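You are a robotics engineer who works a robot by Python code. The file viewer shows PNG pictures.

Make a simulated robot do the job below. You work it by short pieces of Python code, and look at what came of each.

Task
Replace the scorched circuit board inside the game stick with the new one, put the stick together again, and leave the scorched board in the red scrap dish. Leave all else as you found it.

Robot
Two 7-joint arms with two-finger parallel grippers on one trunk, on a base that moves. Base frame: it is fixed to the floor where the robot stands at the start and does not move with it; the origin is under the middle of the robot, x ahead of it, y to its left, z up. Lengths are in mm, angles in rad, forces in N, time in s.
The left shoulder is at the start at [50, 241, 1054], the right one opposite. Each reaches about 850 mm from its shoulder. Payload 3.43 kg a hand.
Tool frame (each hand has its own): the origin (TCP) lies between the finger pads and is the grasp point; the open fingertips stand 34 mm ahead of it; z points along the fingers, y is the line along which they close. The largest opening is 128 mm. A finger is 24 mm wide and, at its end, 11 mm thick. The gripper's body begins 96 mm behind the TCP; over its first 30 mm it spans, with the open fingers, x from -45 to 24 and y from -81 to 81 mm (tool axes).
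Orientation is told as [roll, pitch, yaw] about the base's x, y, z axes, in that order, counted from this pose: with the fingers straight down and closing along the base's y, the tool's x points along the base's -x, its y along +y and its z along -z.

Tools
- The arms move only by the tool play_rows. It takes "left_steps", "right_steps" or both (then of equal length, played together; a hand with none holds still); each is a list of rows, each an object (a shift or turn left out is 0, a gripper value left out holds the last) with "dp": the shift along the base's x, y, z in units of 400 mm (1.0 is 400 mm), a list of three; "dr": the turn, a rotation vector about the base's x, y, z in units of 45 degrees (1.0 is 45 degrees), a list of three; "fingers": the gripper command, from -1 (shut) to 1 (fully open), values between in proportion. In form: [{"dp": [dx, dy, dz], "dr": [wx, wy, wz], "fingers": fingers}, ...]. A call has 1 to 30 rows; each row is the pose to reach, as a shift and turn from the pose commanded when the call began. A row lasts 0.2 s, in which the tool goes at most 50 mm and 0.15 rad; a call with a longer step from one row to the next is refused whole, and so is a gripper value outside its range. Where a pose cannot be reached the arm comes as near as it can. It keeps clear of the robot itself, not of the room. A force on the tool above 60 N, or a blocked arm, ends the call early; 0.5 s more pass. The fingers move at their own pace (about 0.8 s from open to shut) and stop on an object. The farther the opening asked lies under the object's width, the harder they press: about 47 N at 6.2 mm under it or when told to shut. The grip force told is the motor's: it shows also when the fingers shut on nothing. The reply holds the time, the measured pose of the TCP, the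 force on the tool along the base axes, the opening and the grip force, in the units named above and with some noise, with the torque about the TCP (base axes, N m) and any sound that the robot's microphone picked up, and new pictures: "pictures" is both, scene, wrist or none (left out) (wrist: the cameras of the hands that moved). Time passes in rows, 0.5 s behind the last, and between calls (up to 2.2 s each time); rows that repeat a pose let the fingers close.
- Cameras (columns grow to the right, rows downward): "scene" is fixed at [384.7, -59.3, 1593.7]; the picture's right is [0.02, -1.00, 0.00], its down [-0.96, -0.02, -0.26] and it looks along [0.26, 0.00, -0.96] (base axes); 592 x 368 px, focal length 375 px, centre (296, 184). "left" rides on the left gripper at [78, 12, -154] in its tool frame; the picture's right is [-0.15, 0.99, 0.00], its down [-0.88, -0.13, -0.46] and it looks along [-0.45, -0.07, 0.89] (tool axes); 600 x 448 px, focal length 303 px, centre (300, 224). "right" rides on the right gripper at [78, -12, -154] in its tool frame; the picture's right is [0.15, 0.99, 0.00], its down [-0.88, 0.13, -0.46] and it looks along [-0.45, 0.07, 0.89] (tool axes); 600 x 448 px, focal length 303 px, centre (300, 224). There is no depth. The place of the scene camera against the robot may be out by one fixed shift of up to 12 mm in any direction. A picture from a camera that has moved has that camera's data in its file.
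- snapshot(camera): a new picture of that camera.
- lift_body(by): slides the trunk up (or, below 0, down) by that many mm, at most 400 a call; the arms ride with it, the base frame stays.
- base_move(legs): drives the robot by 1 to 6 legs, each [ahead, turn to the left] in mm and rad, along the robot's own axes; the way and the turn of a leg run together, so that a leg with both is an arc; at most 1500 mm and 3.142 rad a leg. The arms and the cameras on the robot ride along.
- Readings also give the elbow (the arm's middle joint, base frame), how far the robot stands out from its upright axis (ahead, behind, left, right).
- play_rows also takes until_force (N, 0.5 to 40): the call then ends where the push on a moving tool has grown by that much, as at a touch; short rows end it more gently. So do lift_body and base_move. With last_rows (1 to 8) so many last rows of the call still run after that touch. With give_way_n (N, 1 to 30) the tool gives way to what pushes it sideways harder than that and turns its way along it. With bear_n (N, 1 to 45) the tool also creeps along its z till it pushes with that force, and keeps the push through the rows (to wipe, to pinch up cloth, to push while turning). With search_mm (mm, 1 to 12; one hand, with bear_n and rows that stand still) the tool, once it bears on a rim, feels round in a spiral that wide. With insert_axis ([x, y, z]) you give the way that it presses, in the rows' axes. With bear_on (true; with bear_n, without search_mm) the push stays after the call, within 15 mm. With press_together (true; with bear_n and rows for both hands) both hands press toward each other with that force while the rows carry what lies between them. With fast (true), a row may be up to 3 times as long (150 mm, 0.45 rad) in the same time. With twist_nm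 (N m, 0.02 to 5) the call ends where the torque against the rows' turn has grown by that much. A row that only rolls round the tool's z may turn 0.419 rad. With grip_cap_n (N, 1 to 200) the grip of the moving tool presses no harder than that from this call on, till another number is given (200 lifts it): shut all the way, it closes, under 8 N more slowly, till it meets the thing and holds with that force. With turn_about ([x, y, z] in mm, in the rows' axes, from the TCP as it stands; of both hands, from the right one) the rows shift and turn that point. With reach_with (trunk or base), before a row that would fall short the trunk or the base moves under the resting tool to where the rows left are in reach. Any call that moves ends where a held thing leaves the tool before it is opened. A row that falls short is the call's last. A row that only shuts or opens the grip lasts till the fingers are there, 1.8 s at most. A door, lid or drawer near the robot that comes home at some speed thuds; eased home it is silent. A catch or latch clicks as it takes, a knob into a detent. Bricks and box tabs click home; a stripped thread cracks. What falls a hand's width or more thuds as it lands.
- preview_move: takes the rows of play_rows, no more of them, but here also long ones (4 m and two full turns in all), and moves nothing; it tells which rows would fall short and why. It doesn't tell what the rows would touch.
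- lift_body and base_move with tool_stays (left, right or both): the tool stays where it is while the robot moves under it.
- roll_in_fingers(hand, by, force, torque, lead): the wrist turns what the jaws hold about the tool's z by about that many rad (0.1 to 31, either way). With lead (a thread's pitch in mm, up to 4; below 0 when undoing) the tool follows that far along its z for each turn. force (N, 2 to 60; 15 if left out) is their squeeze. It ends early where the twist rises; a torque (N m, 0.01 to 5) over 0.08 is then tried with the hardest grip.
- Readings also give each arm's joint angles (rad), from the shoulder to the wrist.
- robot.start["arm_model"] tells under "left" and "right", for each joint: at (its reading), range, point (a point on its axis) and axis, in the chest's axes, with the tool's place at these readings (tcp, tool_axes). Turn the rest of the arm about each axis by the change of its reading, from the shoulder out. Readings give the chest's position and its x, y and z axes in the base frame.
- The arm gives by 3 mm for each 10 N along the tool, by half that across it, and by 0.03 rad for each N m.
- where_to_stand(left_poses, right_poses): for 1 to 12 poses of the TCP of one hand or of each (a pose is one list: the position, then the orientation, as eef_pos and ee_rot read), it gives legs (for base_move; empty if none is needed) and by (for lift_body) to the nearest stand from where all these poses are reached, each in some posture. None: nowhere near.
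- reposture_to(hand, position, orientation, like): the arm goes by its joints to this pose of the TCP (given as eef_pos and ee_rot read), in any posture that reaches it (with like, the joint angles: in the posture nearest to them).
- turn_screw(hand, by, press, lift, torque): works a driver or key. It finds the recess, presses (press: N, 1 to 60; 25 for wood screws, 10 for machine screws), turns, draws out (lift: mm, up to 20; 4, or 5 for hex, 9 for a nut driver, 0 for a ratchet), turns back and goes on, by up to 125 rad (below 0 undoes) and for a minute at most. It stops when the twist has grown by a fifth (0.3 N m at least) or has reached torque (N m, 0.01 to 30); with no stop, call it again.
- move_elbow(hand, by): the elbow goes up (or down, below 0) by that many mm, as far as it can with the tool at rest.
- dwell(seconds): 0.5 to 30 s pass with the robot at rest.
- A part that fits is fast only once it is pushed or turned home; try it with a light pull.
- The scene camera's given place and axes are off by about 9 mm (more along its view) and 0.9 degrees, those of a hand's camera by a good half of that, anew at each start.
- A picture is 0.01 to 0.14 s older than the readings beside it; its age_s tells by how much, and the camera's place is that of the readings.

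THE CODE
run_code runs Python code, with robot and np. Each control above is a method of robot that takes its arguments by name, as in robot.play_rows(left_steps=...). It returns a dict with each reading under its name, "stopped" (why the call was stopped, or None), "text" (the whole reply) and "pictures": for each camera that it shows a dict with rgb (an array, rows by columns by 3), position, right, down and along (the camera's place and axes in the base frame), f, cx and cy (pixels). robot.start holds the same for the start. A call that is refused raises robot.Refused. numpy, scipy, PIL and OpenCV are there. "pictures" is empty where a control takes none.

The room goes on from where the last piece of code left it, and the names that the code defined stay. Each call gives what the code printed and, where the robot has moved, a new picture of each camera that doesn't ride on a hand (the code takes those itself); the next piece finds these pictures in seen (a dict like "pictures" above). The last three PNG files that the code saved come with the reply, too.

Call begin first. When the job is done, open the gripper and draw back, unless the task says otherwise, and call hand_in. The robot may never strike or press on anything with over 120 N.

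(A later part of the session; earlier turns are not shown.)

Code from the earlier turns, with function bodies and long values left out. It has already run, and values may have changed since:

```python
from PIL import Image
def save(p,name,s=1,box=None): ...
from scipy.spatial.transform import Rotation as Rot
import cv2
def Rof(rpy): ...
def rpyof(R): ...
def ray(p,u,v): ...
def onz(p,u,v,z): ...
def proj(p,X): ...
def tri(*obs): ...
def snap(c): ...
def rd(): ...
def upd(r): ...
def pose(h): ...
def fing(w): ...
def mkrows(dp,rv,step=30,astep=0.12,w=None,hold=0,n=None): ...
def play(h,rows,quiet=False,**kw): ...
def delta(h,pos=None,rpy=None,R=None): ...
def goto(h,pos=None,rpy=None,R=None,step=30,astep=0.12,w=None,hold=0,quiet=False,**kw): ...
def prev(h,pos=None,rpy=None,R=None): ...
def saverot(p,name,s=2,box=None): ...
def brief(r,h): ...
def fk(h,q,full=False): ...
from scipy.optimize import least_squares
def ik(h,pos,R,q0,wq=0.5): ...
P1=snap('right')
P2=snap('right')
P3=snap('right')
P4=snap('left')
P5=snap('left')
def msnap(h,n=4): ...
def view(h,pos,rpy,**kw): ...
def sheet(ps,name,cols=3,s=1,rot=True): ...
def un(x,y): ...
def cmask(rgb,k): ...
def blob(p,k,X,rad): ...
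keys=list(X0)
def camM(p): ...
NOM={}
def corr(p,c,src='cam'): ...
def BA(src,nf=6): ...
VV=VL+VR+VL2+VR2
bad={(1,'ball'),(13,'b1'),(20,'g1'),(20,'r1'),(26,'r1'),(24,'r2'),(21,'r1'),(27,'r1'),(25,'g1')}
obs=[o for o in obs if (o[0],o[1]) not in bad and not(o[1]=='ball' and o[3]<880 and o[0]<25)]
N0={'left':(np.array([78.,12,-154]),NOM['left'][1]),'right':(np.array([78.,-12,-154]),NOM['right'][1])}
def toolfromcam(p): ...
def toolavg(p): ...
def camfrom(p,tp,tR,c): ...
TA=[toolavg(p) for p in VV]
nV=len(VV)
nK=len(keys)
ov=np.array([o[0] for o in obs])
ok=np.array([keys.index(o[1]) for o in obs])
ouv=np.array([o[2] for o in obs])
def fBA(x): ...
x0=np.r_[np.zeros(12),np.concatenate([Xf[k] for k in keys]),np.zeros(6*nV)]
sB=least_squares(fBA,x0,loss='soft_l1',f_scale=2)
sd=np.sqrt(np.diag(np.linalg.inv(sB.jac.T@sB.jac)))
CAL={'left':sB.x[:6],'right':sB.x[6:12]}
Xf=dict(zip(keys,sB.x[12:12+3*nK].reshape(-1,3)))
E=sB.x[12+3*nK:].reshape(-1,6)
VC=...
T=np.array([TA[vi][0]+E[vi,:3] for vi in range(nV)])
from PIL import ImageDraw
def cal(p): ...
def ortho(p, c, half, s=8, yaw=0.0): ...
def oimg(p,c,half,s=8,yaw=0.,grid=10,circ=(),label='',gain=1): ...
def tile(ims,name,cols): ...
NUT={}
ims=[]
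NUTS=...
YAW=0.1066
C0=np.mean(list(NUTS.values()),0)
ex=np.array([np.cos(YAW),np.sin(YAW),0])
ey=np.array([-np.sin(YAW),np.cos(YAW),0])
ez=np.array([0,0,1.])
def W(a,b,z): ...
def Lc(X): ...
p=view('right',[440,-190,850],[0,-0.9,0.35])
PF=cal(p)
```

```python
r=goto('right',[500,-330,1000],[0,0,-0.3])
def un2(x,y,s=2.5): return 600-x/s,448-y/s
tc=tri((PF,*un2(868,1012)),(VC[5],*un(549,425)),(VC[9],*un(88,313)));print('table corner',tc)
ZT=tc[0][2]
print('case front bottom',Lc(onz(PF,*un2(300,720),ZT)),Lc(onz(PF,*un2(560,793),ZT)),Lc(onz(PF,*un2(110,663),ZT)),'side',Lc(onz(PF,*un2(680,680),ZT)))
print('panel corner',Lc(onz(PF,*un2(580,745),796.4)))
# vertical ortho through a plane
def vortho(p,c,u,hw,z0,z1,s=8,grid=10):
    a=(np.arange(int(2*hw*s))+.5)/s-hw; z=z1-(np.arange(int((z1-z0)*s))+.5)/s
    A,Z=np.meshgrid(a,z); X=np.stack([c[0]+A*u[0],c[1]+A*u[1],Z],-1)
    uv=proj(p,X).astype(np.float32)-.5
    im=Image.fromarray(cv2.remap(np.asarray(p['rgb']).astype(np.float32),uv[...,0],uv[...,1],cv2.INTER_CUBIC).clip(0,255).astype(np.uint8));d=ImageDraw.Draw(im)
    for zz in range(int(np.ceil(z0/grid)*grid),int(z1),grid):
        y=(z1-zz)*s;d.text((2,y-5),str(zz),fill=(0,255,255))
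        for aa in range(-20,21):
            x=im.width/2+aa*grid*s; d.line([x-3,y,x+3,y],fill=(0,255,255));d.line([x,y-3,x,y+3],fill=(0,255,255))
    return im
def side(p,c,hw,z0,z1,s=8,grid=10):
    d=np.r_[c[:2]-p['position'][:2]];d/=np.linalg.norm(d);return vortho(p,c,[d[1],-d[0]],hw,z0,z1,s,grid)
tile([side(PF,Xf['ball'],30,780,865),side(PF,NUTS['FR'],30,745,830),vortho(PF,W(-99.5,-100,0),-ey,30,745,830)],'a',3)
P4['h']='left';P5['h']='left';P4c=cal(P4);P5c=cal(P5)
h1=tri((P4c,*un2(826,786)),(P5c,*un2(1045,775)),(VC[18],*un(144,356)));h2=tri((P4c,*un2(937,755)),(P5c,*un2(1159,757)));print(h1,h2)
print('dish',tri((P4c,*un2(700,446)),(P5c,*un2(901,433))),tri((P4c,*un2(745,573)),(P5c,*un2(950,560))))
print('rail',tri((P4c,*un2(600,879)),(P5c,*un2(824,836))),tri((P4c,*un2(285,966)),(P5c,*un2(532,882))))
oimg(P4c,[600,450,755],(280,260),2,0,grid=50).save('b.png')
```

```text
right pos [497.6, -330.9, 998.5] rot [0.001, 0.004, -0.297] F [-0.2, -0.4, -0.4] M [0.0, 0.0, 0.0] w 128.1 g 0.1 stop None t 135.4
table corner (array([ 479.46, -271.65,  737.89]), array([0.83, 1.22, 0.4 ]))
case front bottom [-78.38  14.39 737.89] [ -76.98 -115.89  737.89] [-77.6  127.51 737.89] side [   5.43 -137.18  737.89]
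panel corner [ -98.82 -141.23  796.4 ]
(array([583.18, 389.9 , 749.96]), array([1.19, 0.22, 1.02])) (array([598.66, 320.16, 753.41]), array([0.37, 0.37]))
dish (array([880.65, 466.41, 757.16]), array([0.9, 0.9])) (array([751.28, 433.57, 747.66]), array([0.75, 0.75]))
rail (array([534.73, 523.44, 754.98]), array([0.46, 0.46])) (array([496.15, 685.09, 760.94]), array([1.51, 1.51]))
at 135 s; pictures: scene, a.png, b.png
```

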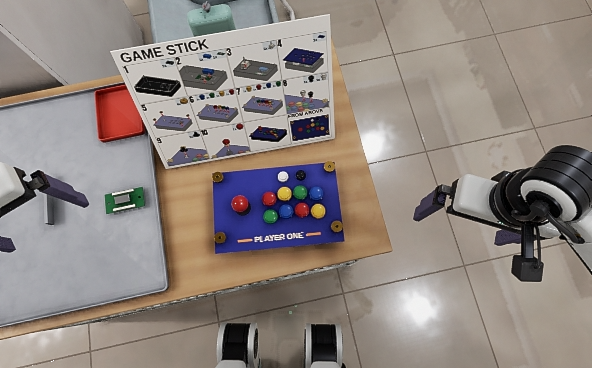

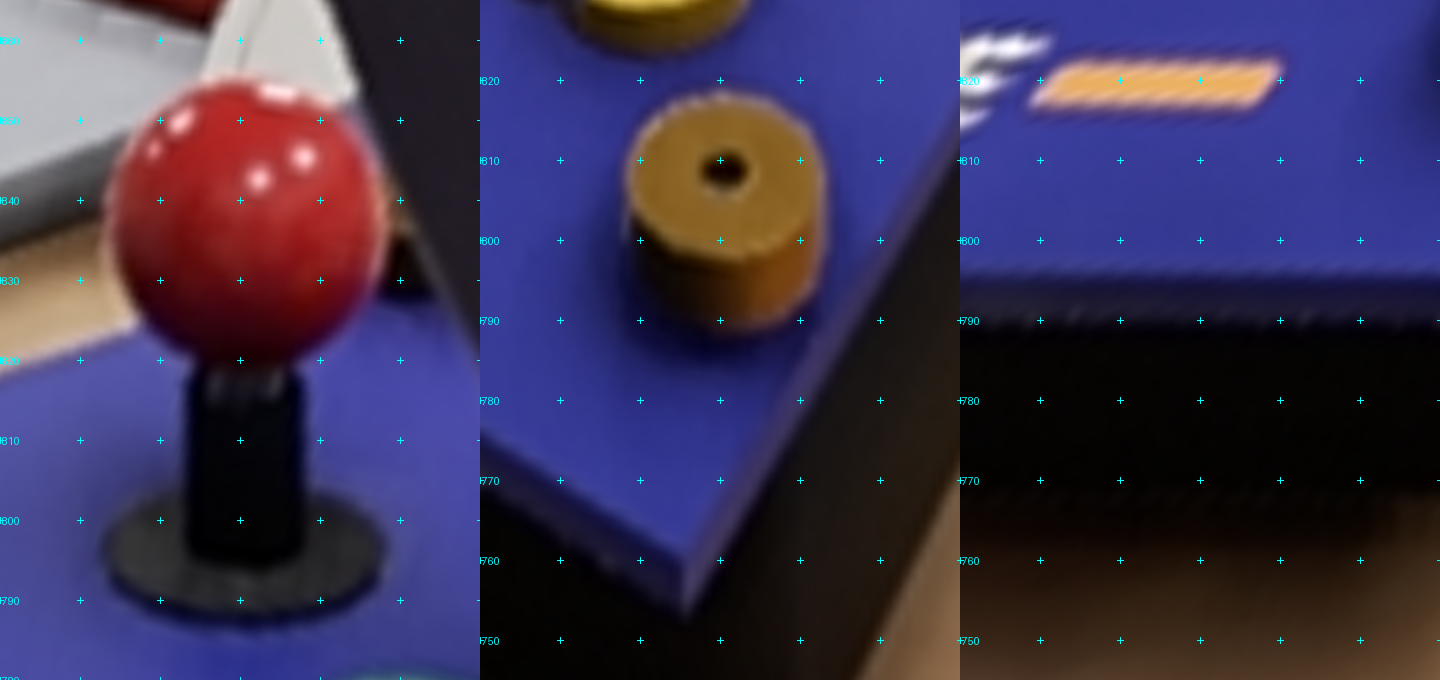

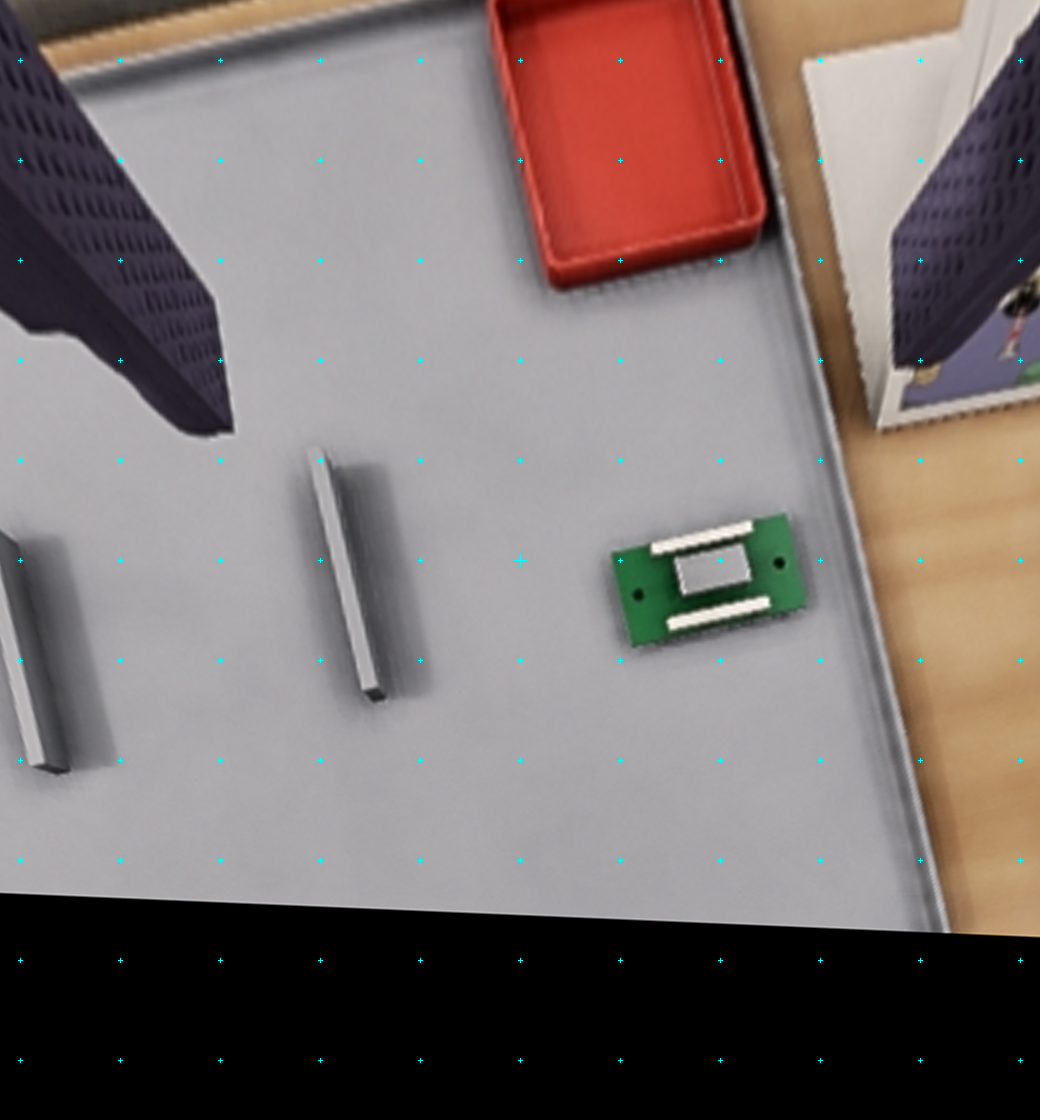

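```python
def look(h,n=3,wait=0.5):
    if wait: upd(robot.dwell(seconds=wait))
    p=msnap(h,n); p['tp'],p['tR']=pose(h); return cal(p)
def rel(h,dp=(0,0,0),rv=(0,0,0),step=30,astep=0.12,w=None,hold=0,n=None,quiet=False,**kw):
    return play(h,mkrows(dp,rv,step,astep,w,hold,n),quiet=quiet,**kw)
def ballpos(p,X,z=None):
    b=blob(p,'ball',np.asarray(X,float),18)
    return onz(p,*b[0],X[2] if z is None else z),b[1]
BALL=Xf['ball'].copy()
r=goto('left',[BALL[0],BALL[1],940],[0,0,0.9],w=60)
r=goto('left',[BALL[0],BALL[1],900],[0,0,0.9],hold=1)
p=look('left');print(p['T'],rpyof(p['TR'])*1000,ballpos(p,BALL));saverot(p,'a',2.5)
```

```text
left pos [563.7, 66.8, 940.7] rot [-0.001, 0.004, 0.896] F [0.9, 0.5, -0.4] M [-0.02, -0.01, -0.04] w 59.9 g 0.1 stop None t 138.1
left pos [565.1, 68.1, 898.7] rot [-0.001, 0.003, 0.903] F [-0.3, 0.2, -0.7] M [0.0, 0.04, -0.02] w 59.9 g 0.0 stop None t 139.0
[564.19  67.09 898.42] [ -2.19   3.46 902.71] (array([563.93,  66.61, 837.58]), np.float64(947.5688702948535))
at 140 s; pictures: scene, a.png
```

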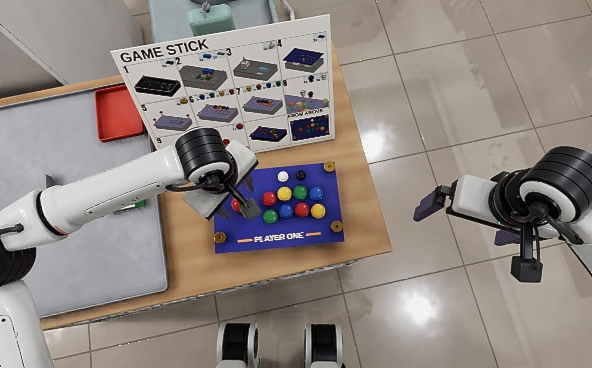

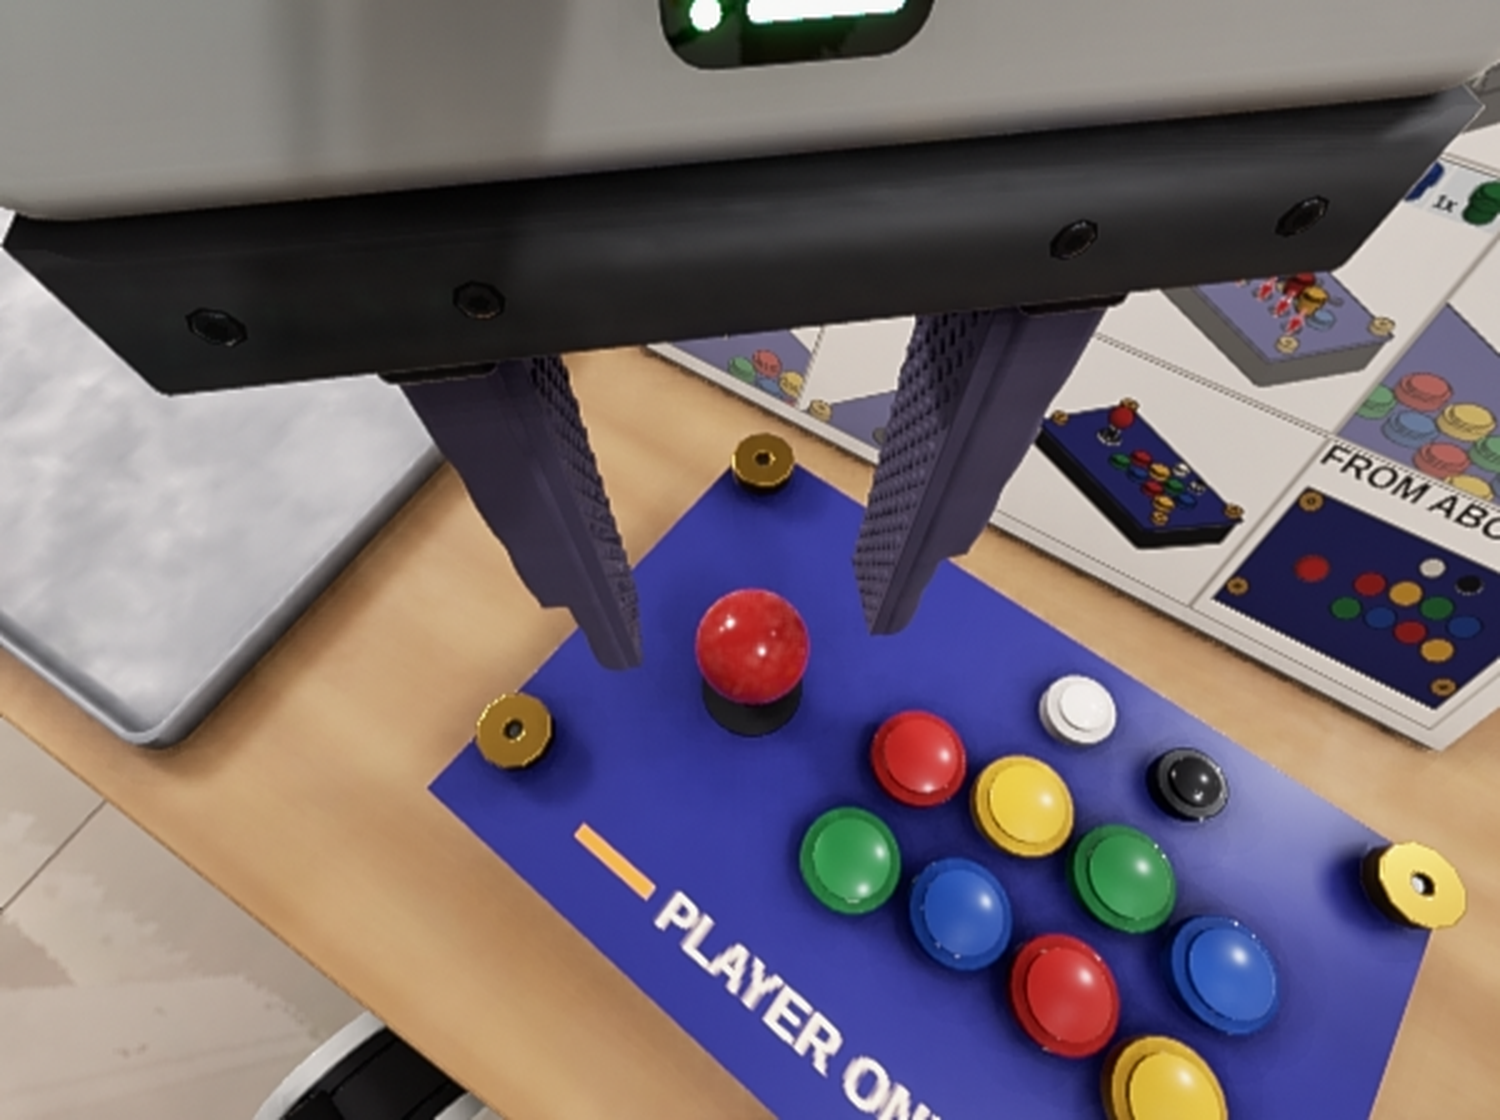

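```python
def locate(p,use=None,pts=None):
    pts=pts or Xf; ob=[]
    for k in (use or pts):
        b=blob(p,k,pts[k],18)
        ref={'ball':945,'b1':181,'b2':181,'wh':462}.get(k,810)
        if b and abs(b[1]/ref-1)<(0.12 if k[0]=='b' and k!='ball' else 0.07): ob.append((pts[k],b[0],k))
    X=np.array([o[0] for o in ob]);uv=np.array([o[1] for o in ob])
    def mk(e): return camfrom(p,p['T']+e[:3],Rot.from_rotvec(e[3:]/1000).as_matrix()@p['TR'],CAL[p['h']])
    s=least_squares(lambda e:np.r_[(proj(mk(e),X)-uv).ravel()/0.25,e/np.array([3,3,.6,1,1,3])],np.zeros(6),loss='soft_l1')
    q=mk(s.x);q['T']=p['T']+s.x[:3];q['TR']=Rot.from_rotvec(s.x[3:]/1000).as_matrix()@p['TR']
    print('locate',[o[2] for o in ob],'corr',s.x,'rms',np.std(s.fun[:-6])*.25,'T',q['T']);return q
q=locate(p)
def tpt(p,x): return p['T']+p['TR']@np.asarray(x,float)
def mark(p,pts,name,box=None,s=4):
    box=box or (0,0,600,448)
    im=Image.fromarray(np.asarray(p['rgb']).astype(np.uint8)).crop(box);im=im.resize((int(im.width*s),int(im.height*s)),Image.LANCZOS);d=ImageDraw.Draw(im)
    for X in pts:
        u,v=(proj(p,X)-box[:2])*s;d.line([u-5,v,u+5,v],fill=(0,255,0));d.line([u,v-5,u,v+5],fill=(0,255,0))
    im=im.rotate(180)
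    if name: im.save(name+'.png')
    return im
mark(p,[tpt(p,[a,b,c]) for a in(-12,12) for b in(-30,30) for c in (34,0)],'a',(200,140,400,280),7)
r=rel('left',np.r_[(BALL-q['T'])[:2],859.6-q['T'][2]],step=15,hold=1,until_force=5)
r=rel('left',w=0,hold=6,grip_cap_n=20)
r=upd(robot.dwell(seconds=0.6));print(r['left_mean force'],r['left_gripper_width'],r['left_grip_force'])
PB0=look('left');saverot(PB0,'b',2.5)
```

```text
locate ['ball', 'b1', 'wh', 'y1', 'g1', 'g2', 'r1', 'r2'] corr [ 0.07  0.8  -0.18  0.16  0.19 -0.66] rms 0.11652356744423965 T [564.27  67.9  898.24]
left pos [564.3, 67.0, 860.9] rot [-0.001, 0.003, 0.903] F [-1.1, -0.2, 0.1] M [0.02, -0.02, 0.03] w 59.9 g 0.0 stop None t 141.5
left pos [564.5, 67.1, 860.8] rot [-0.001, 0.003, 0.905] F [-0.1, -0.4, -0.7] M [0.01, 0.03, -0.01] w 32.2 g 18.8 stop None t 144.6
[0.41, 0.11, 0.02] 32.2 18.0
at 146 s; pictures: scene, a.png, b.png
```

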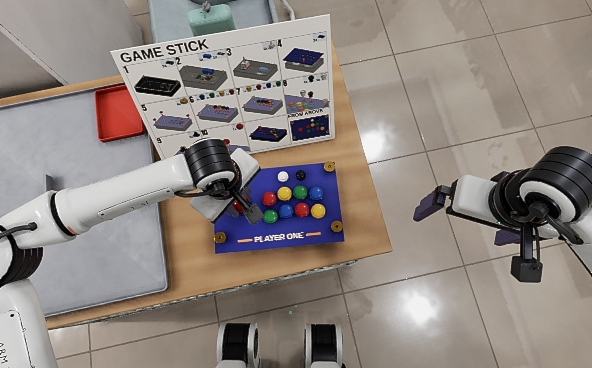

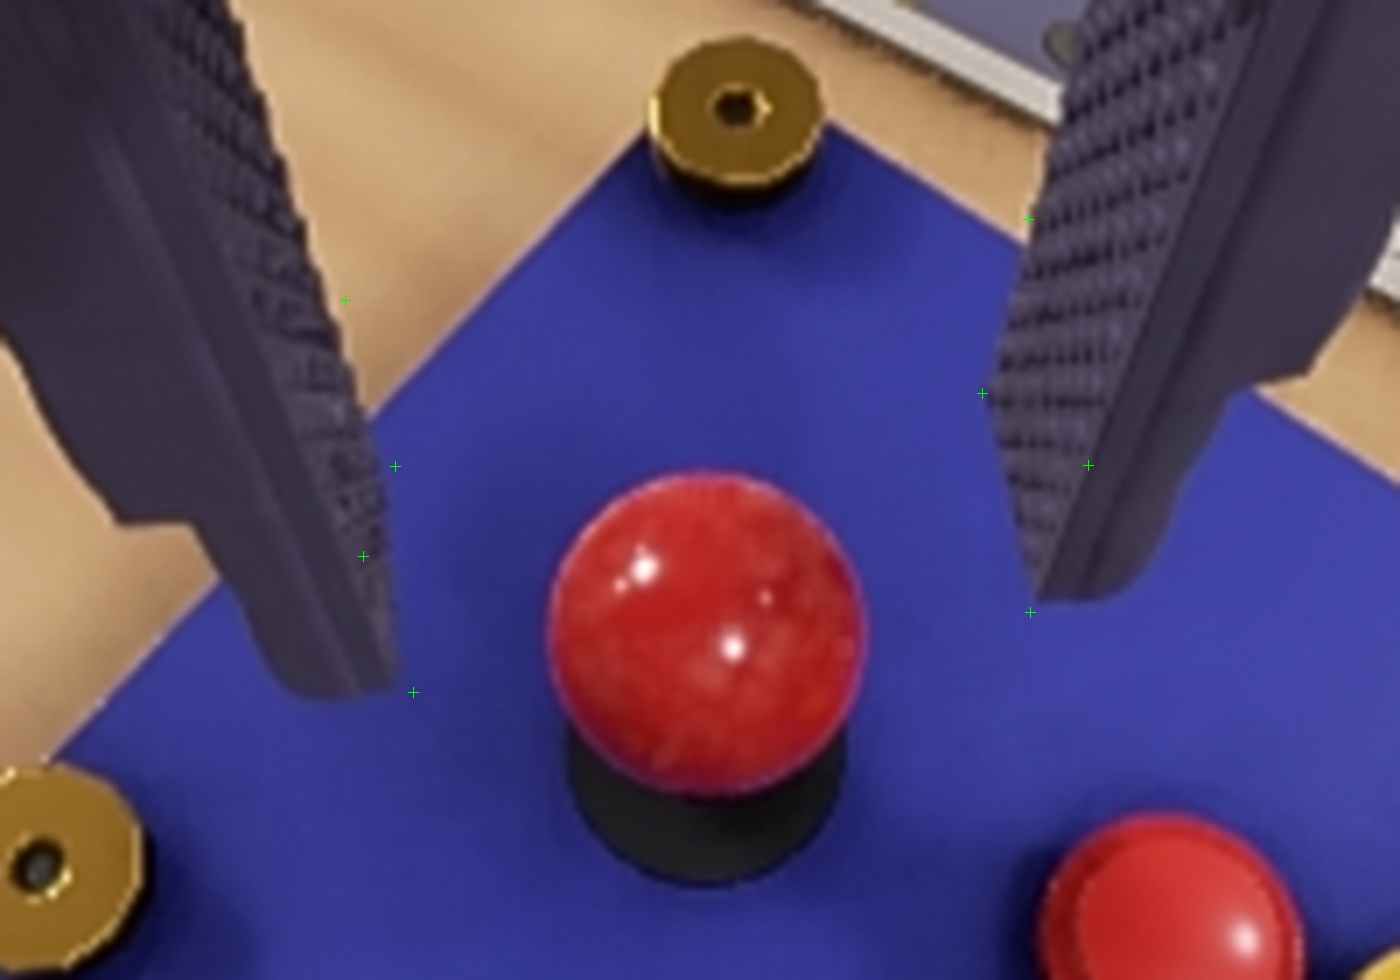

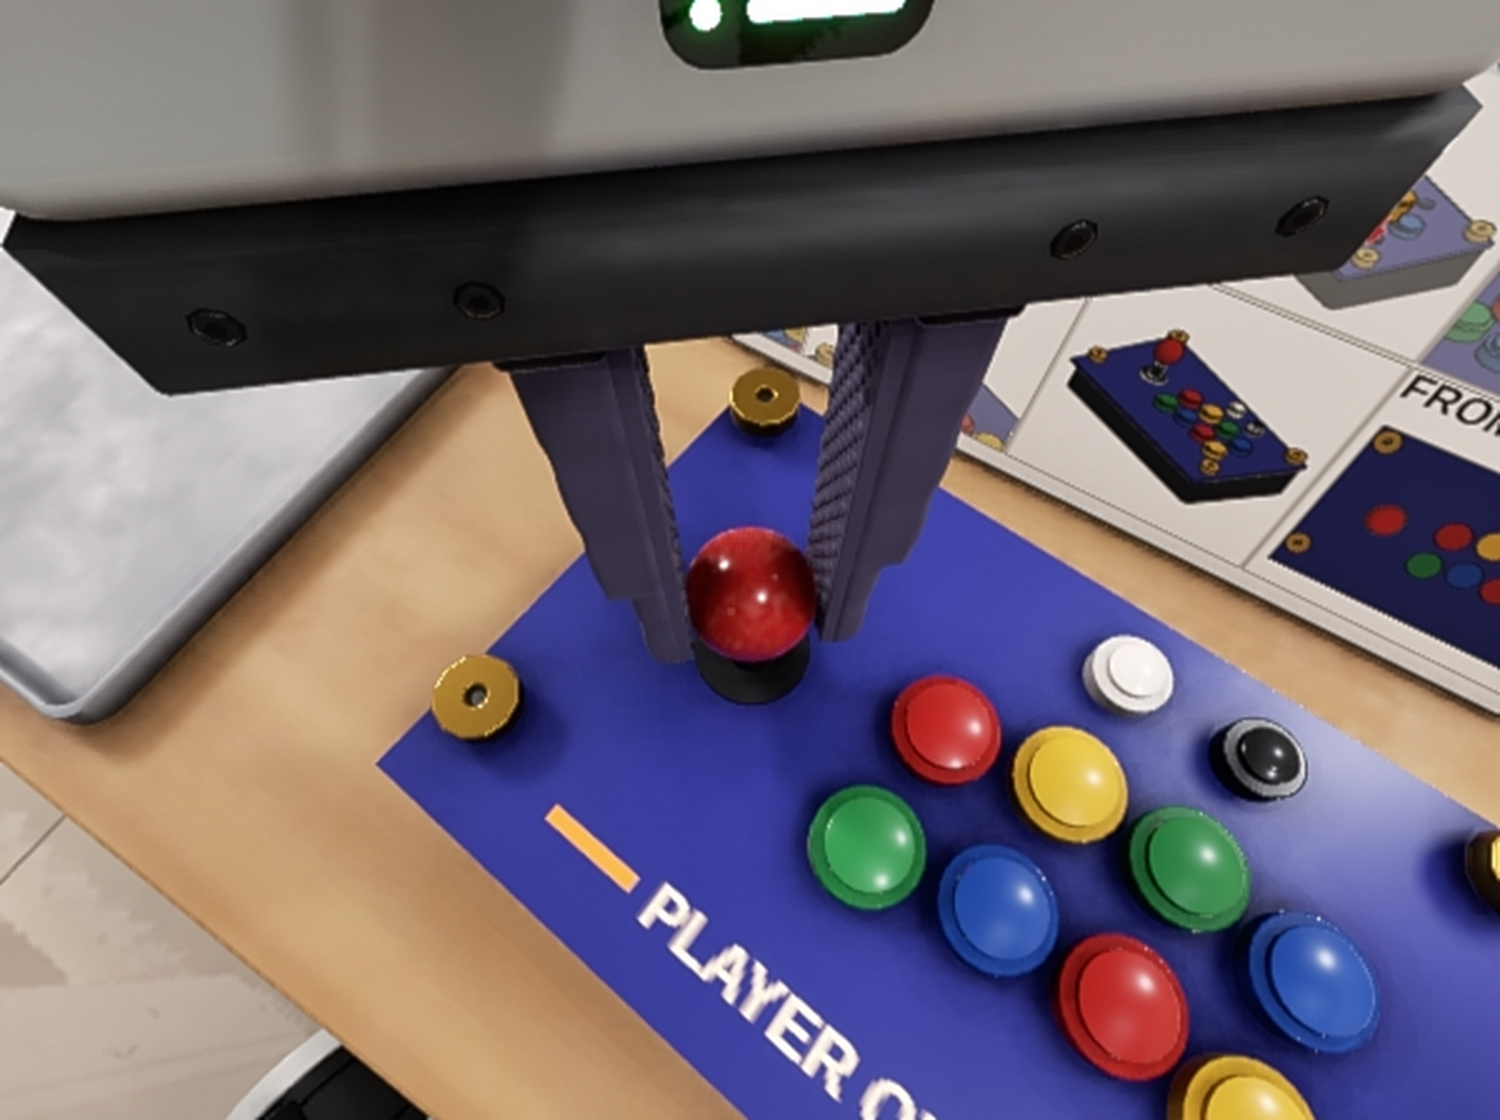

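```python
def mf(h,s=0.6):
    r=upd(robot.dwell(seconds=s)); print('   meanF',r[h+'_mean force'],'M',r[h+'_moment'],'pos',r[h+'_eef_pos'],'w',r[h+'_gripper_width']); return np.array(r[h+'_mean force'])
for i in range(3):
    r=rel('left',[0,0,0.6],n=1,hold=1,quiet=True); f=mf('left')
    if f[2]<-3.5: break
nup=i+1
```

```text
meanF [-0.21, -0.17, 0.07] M [0.04, -0.02, 0.07] pos [564.5, 67.6, 862.0] w 32.2
   meanF [0.15, -0.3, -0.03] M [0.02, -0.01, -0.02] pos [564.6, 67.6, 862.5] w 32.2
   meanF [0.21, -0.2, -0.31] M [-0.04, 0.02, 0.02] pos [565.6, 67.5, 861.1] w 32.2
at 150 s; pictures: scene
```

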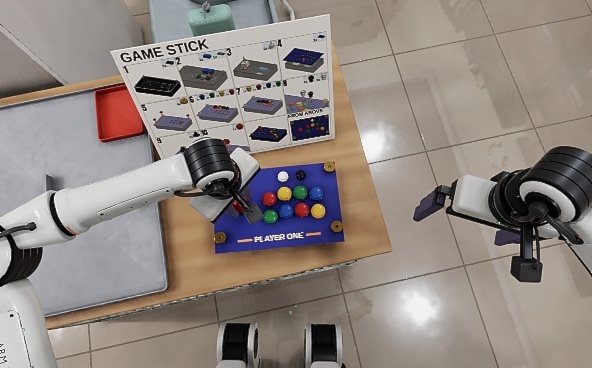

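```python
up=1.8
for i in range(6):
    r=rel('left',[0,0,1],n=1,hold=1,quiet=True); up+=1; f=mf('left')
    if f[2]<-3.0: break
print(up)
p=look('left');q=locate(p,use=[k for k in keys if k!='ball']);saverot(p,'a',5,(200,130,400,280))
```

```text
meanF [-0.1, -0.13, -1.95] M [0.02, -0.04, -0.01] pos [563.8, 67.4, 863.6] w 32.2
   meanF [0.05, 0.09, -1.66] M [-0.02, 0.01, 0.03] pos [563.4, 67.5, 864.9] w 32.2
   meanF [0.25, 0.26, -1.65] M [-0.03, -0.02, -0.01] pos [564.7, 66.8, 864.3] w 32.2
   meanF [-0.24, -0.31, -1.7] M [0.0, 0.03, -0.03] pos [564.1, 66.8, 866.6] w 32.2
   meanF [0.26, 0.07, -1.48] M [0.01, 0.03, -0.01] pos [565.0, 68.0, 868.0] w 32.2
   meanF [0.03, 0.18, -2.54] M [0.01, 0.03, 0.01] pos [565.0, 67.4, 869.0] w 32.2
7.8
locate ['b1', 'wh', 'y1', 'g1', 'g2', 'r1', 'r2'] corr [-0.06 -0.52 -1.23  0.26  0.13 -0.71] rms 0.15185811206106978 T [564.14  67.19 867.02]
at 157 s; pictures: scene, a.png
```

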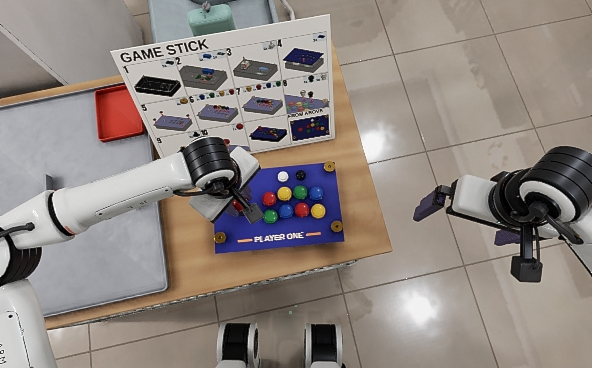

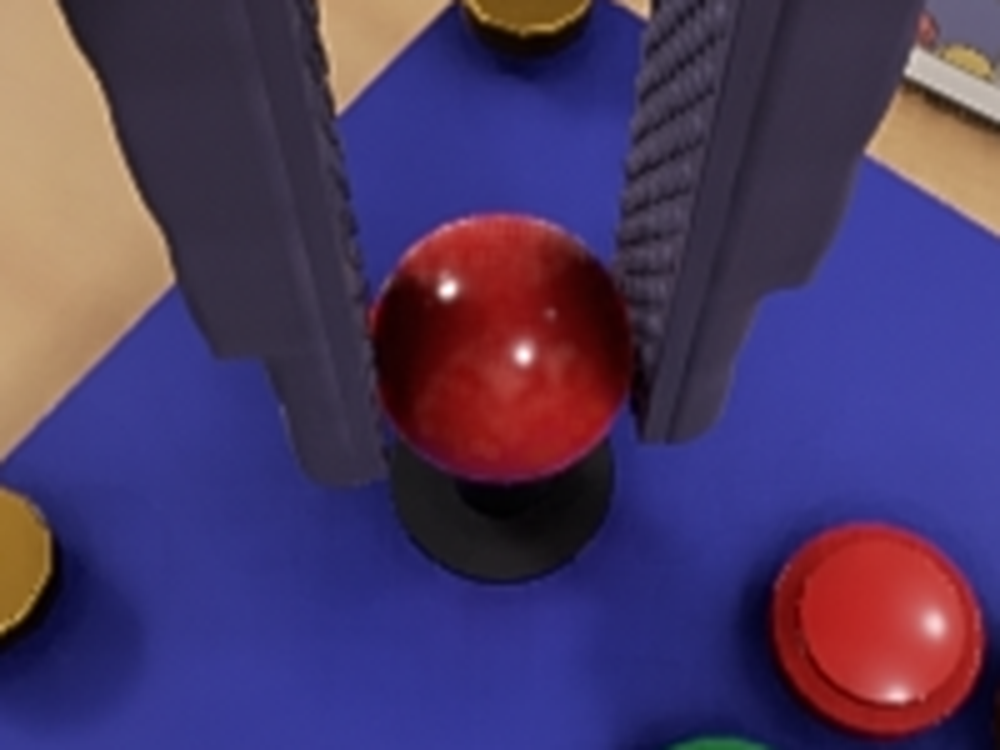

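```python
for d in [1.5,1.5,1.5,1.5,1,0.8]:
    r=rel('left',[0,0,-d],n=1,hold=1,quiet=True); up-=d; f=mf('left')
    if f[2]>2.5: break
print(up)
p=look('left');q=locate(p,use=[k for k in keys if k!='ball']);print(ballpos(q,BALL))
q0=locate(PB0,use=[k for k in keys if k!='ball']);print(ballpos(q0,BALL))
```

```text
meanF [0.1, 0.15, -1.48] M [0.0, -0.02, -0.01] pos [564.8, 67.3, 866.4] w 32.2
   meanF [0.04, 0.17, -1.3] M [0.0, -0.01, 0.03] pos [565.5, 67.2, 864.2] w 32.2
   meanF [0.51, -0.09, -2.14] M [-0.01, 0.02, 0.01] pos [563.7, 67.1, 863.3] w 32.2
   meanF [-0.11, 0.23, -1.64] M [-0.01, 0.02, 0.02] pos [564.8, 66.3, 862.3] w 32.2
   meanF [0.01, -0.61, -1.59] M [0.04, -0.02, 0.02] pos [564.2, 67.2, 861.4] w 32.2
   meanF [-0.1, -0.01, -1.72] M [0.0, 0.02, -0.04] pos [563.3, 68.5, 860.3] w 32.2
-2.220446049250313e-16
locate ['b1', 'wh', 'y1', 'g1', 'g2', 'r1', 'r2'] corr [ 0.92 -0.76 -0.59  0.23  0.25 -0.86] rms 0.14768286155283658 T [564.07  67.41 859.73]
(array([563.77,  67.19, 837.58]), np.float64(792.1897620563507))
locate ['b1', 'wh', 'y1', 'g1', 'g2', 'r1', 'r2'] corr [ 0.12  0.42 -0.98  0.26  0.22 -0.19] rms 0.166620301589545 T [564.28  67.78 859.15]
(array([563.76,  67.4 , 837.58]), np.float64(803.6319120429401))
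at 164 s; pictures: scene
```

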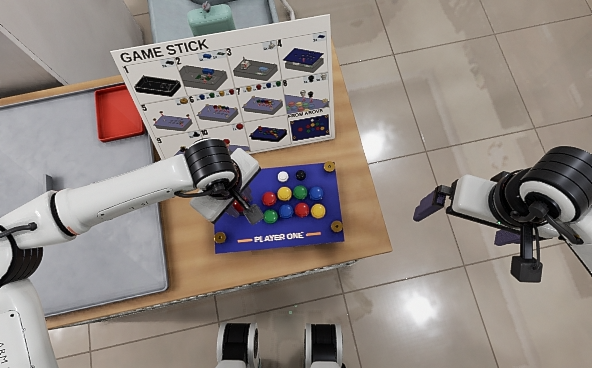

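```python
for d in [0.5,0.5,0.5,0.5]:
    r=rel('left',[0,0,-d],n=1,hold=1,quiet=True); up-=d; f=mf('left')
    if f[2]>-0.5: break
print(up)
p=look('left');q=locate(p,use=[k for k in keys if k!='ball']);print(ballpos(q,BALL))
```

```text
meanF [-0.15, 0.01, -1.39] M [0.0, -0.03, -0.03] pos [563.4, 68.5, 859.8] w 32.2
   meanF [0.43, -0.58, -0.31] M [-0.01, -0.04, -0.01] pos [564.9, 66.6, 859.5] w 32.2
-1.0000000000000002
locate ['b1', 'wh', 'y1', 'g1', 'g2', 'r1', 'r2'] corr [-0.61  0.78 -0.71  0.27  0.15 -0.51] rms 0.17193426889311855 T [564.23  67.41 859.16]
(array([563.75,  66.94, 837.58]), np.float64(791.4629272458169))
at 167 s; pictures: scene
```

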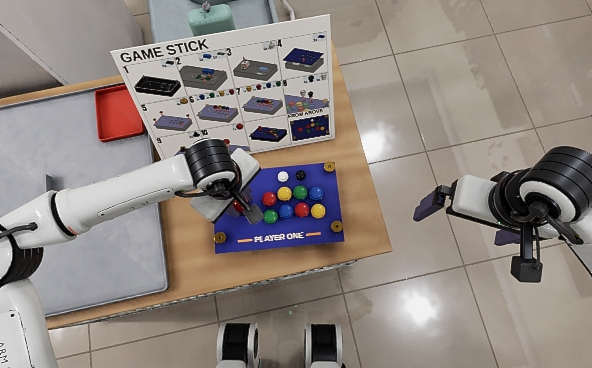

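```python
print(rd()['left_joint angles'])
for i in range(3):
    r=rel('left',rv=[0,0,0.2],astep=0.05,hold=1,twist_nm=0.25); f=mf('left')
    if r['stopped']: break
p=look('left');q=locate(p,use=[k for k in keys if k!='ball']);saverot(p,'a',2.5)
```

```text
[1.798, 0.379, -1.737, 1.585, -1.358, 1.485, -1.059]
left pos [564.8, 66.6, 859.4] rot [0.002, 0.005, 0.942] F [0.1, -0.3, -0.7] M [0.0, 0.03, 0.12] w 32.2 g 17.8 stop stopped in row 3 (left hand): the torque grew by the amount asked; the commanded pose is now the measured one t 167.7
   >> stopped in row 3 (left hand): the torque grew by the amount asked; the commanded pose is now the measured one
   meanF [-0.52, -0.54, -0.37] M [0.01, 0.07, 0.14] pos [564.8, 66.6, 859.4] w 32.2
locate ['b1', 'wh', 'y1', 'g1', 'g2', 'r1', 'r2'] corr [ 0.2   0.66 -1.07  0.32  0.09 -0.68] rms 0.18795931782727746 T [564.19  67.5  859.01]
at 169 s; pictures: scene, a.png
```

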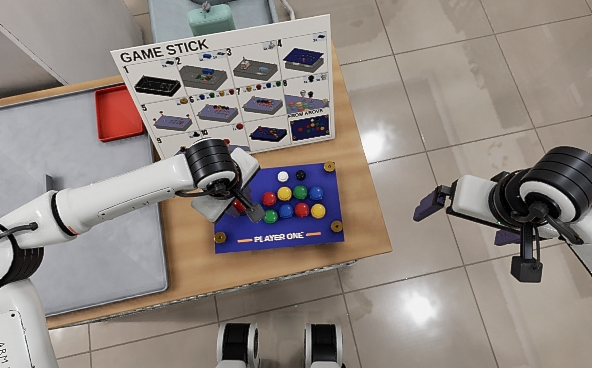

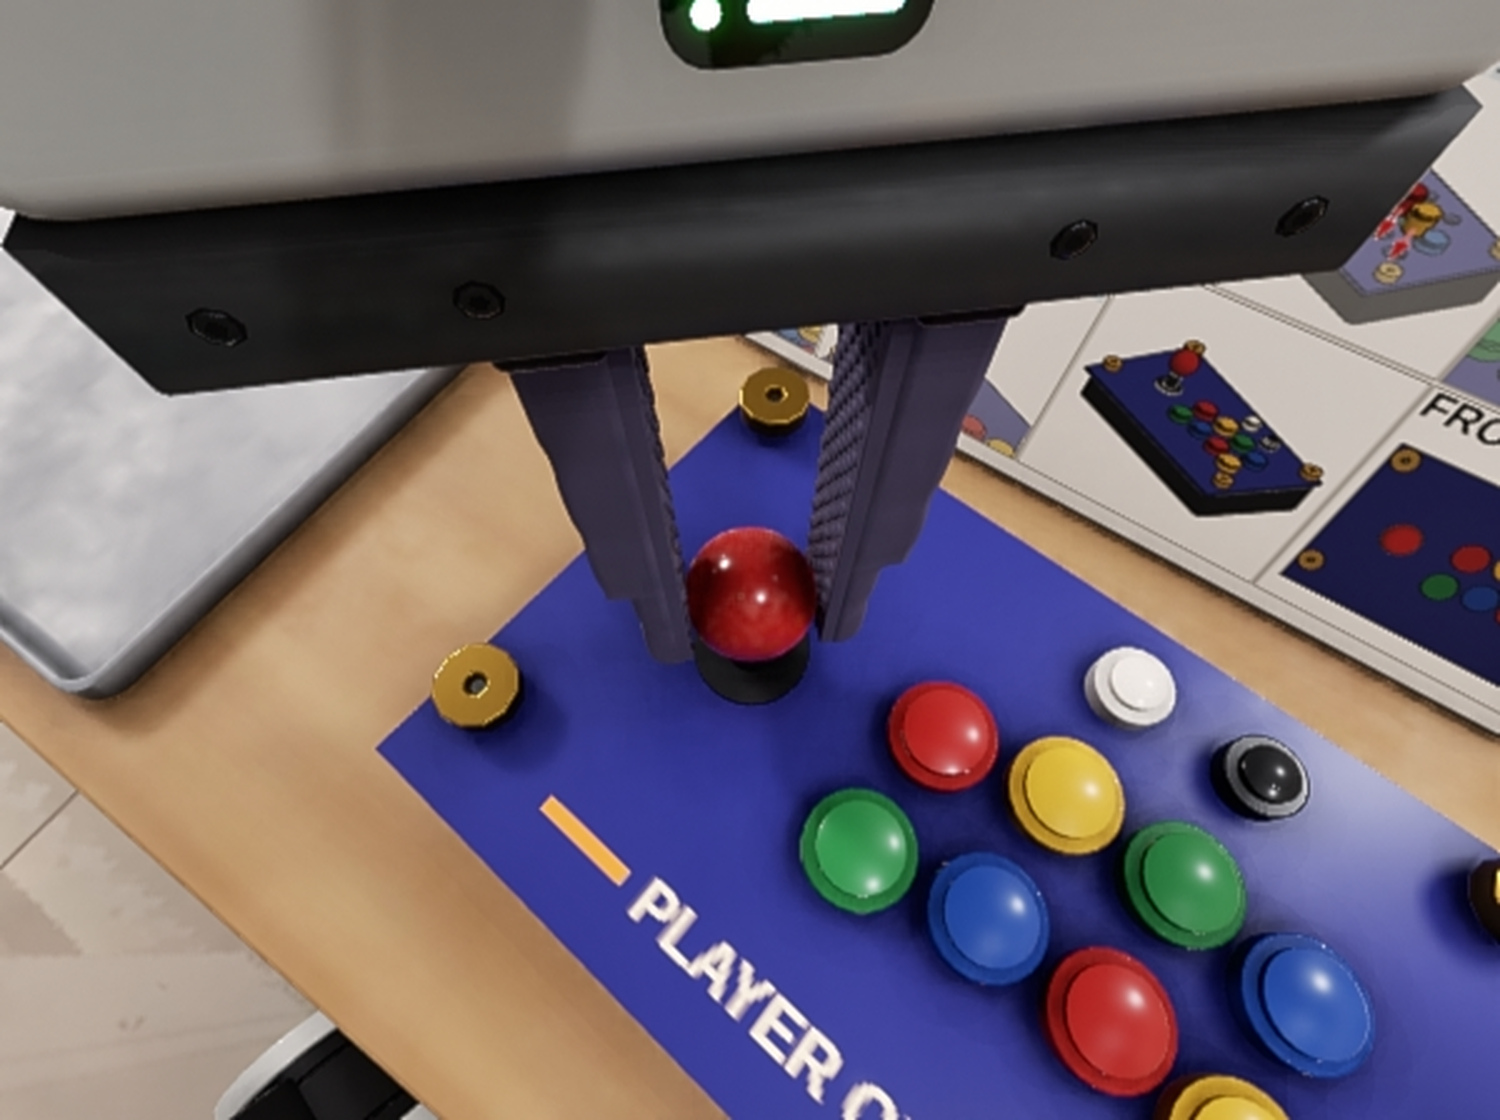

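```python
saverot(P1,'a',7,(320,20,520,220))
saverot(P2,'b',8,(330,50,470,170))
print(P2['rgb'].shape)
saverot(P3,'c',12,(290,170,400,260))
```

```text
(448, 600, 3)
at 169 s; pictures: a.png, b.png, c.png
```

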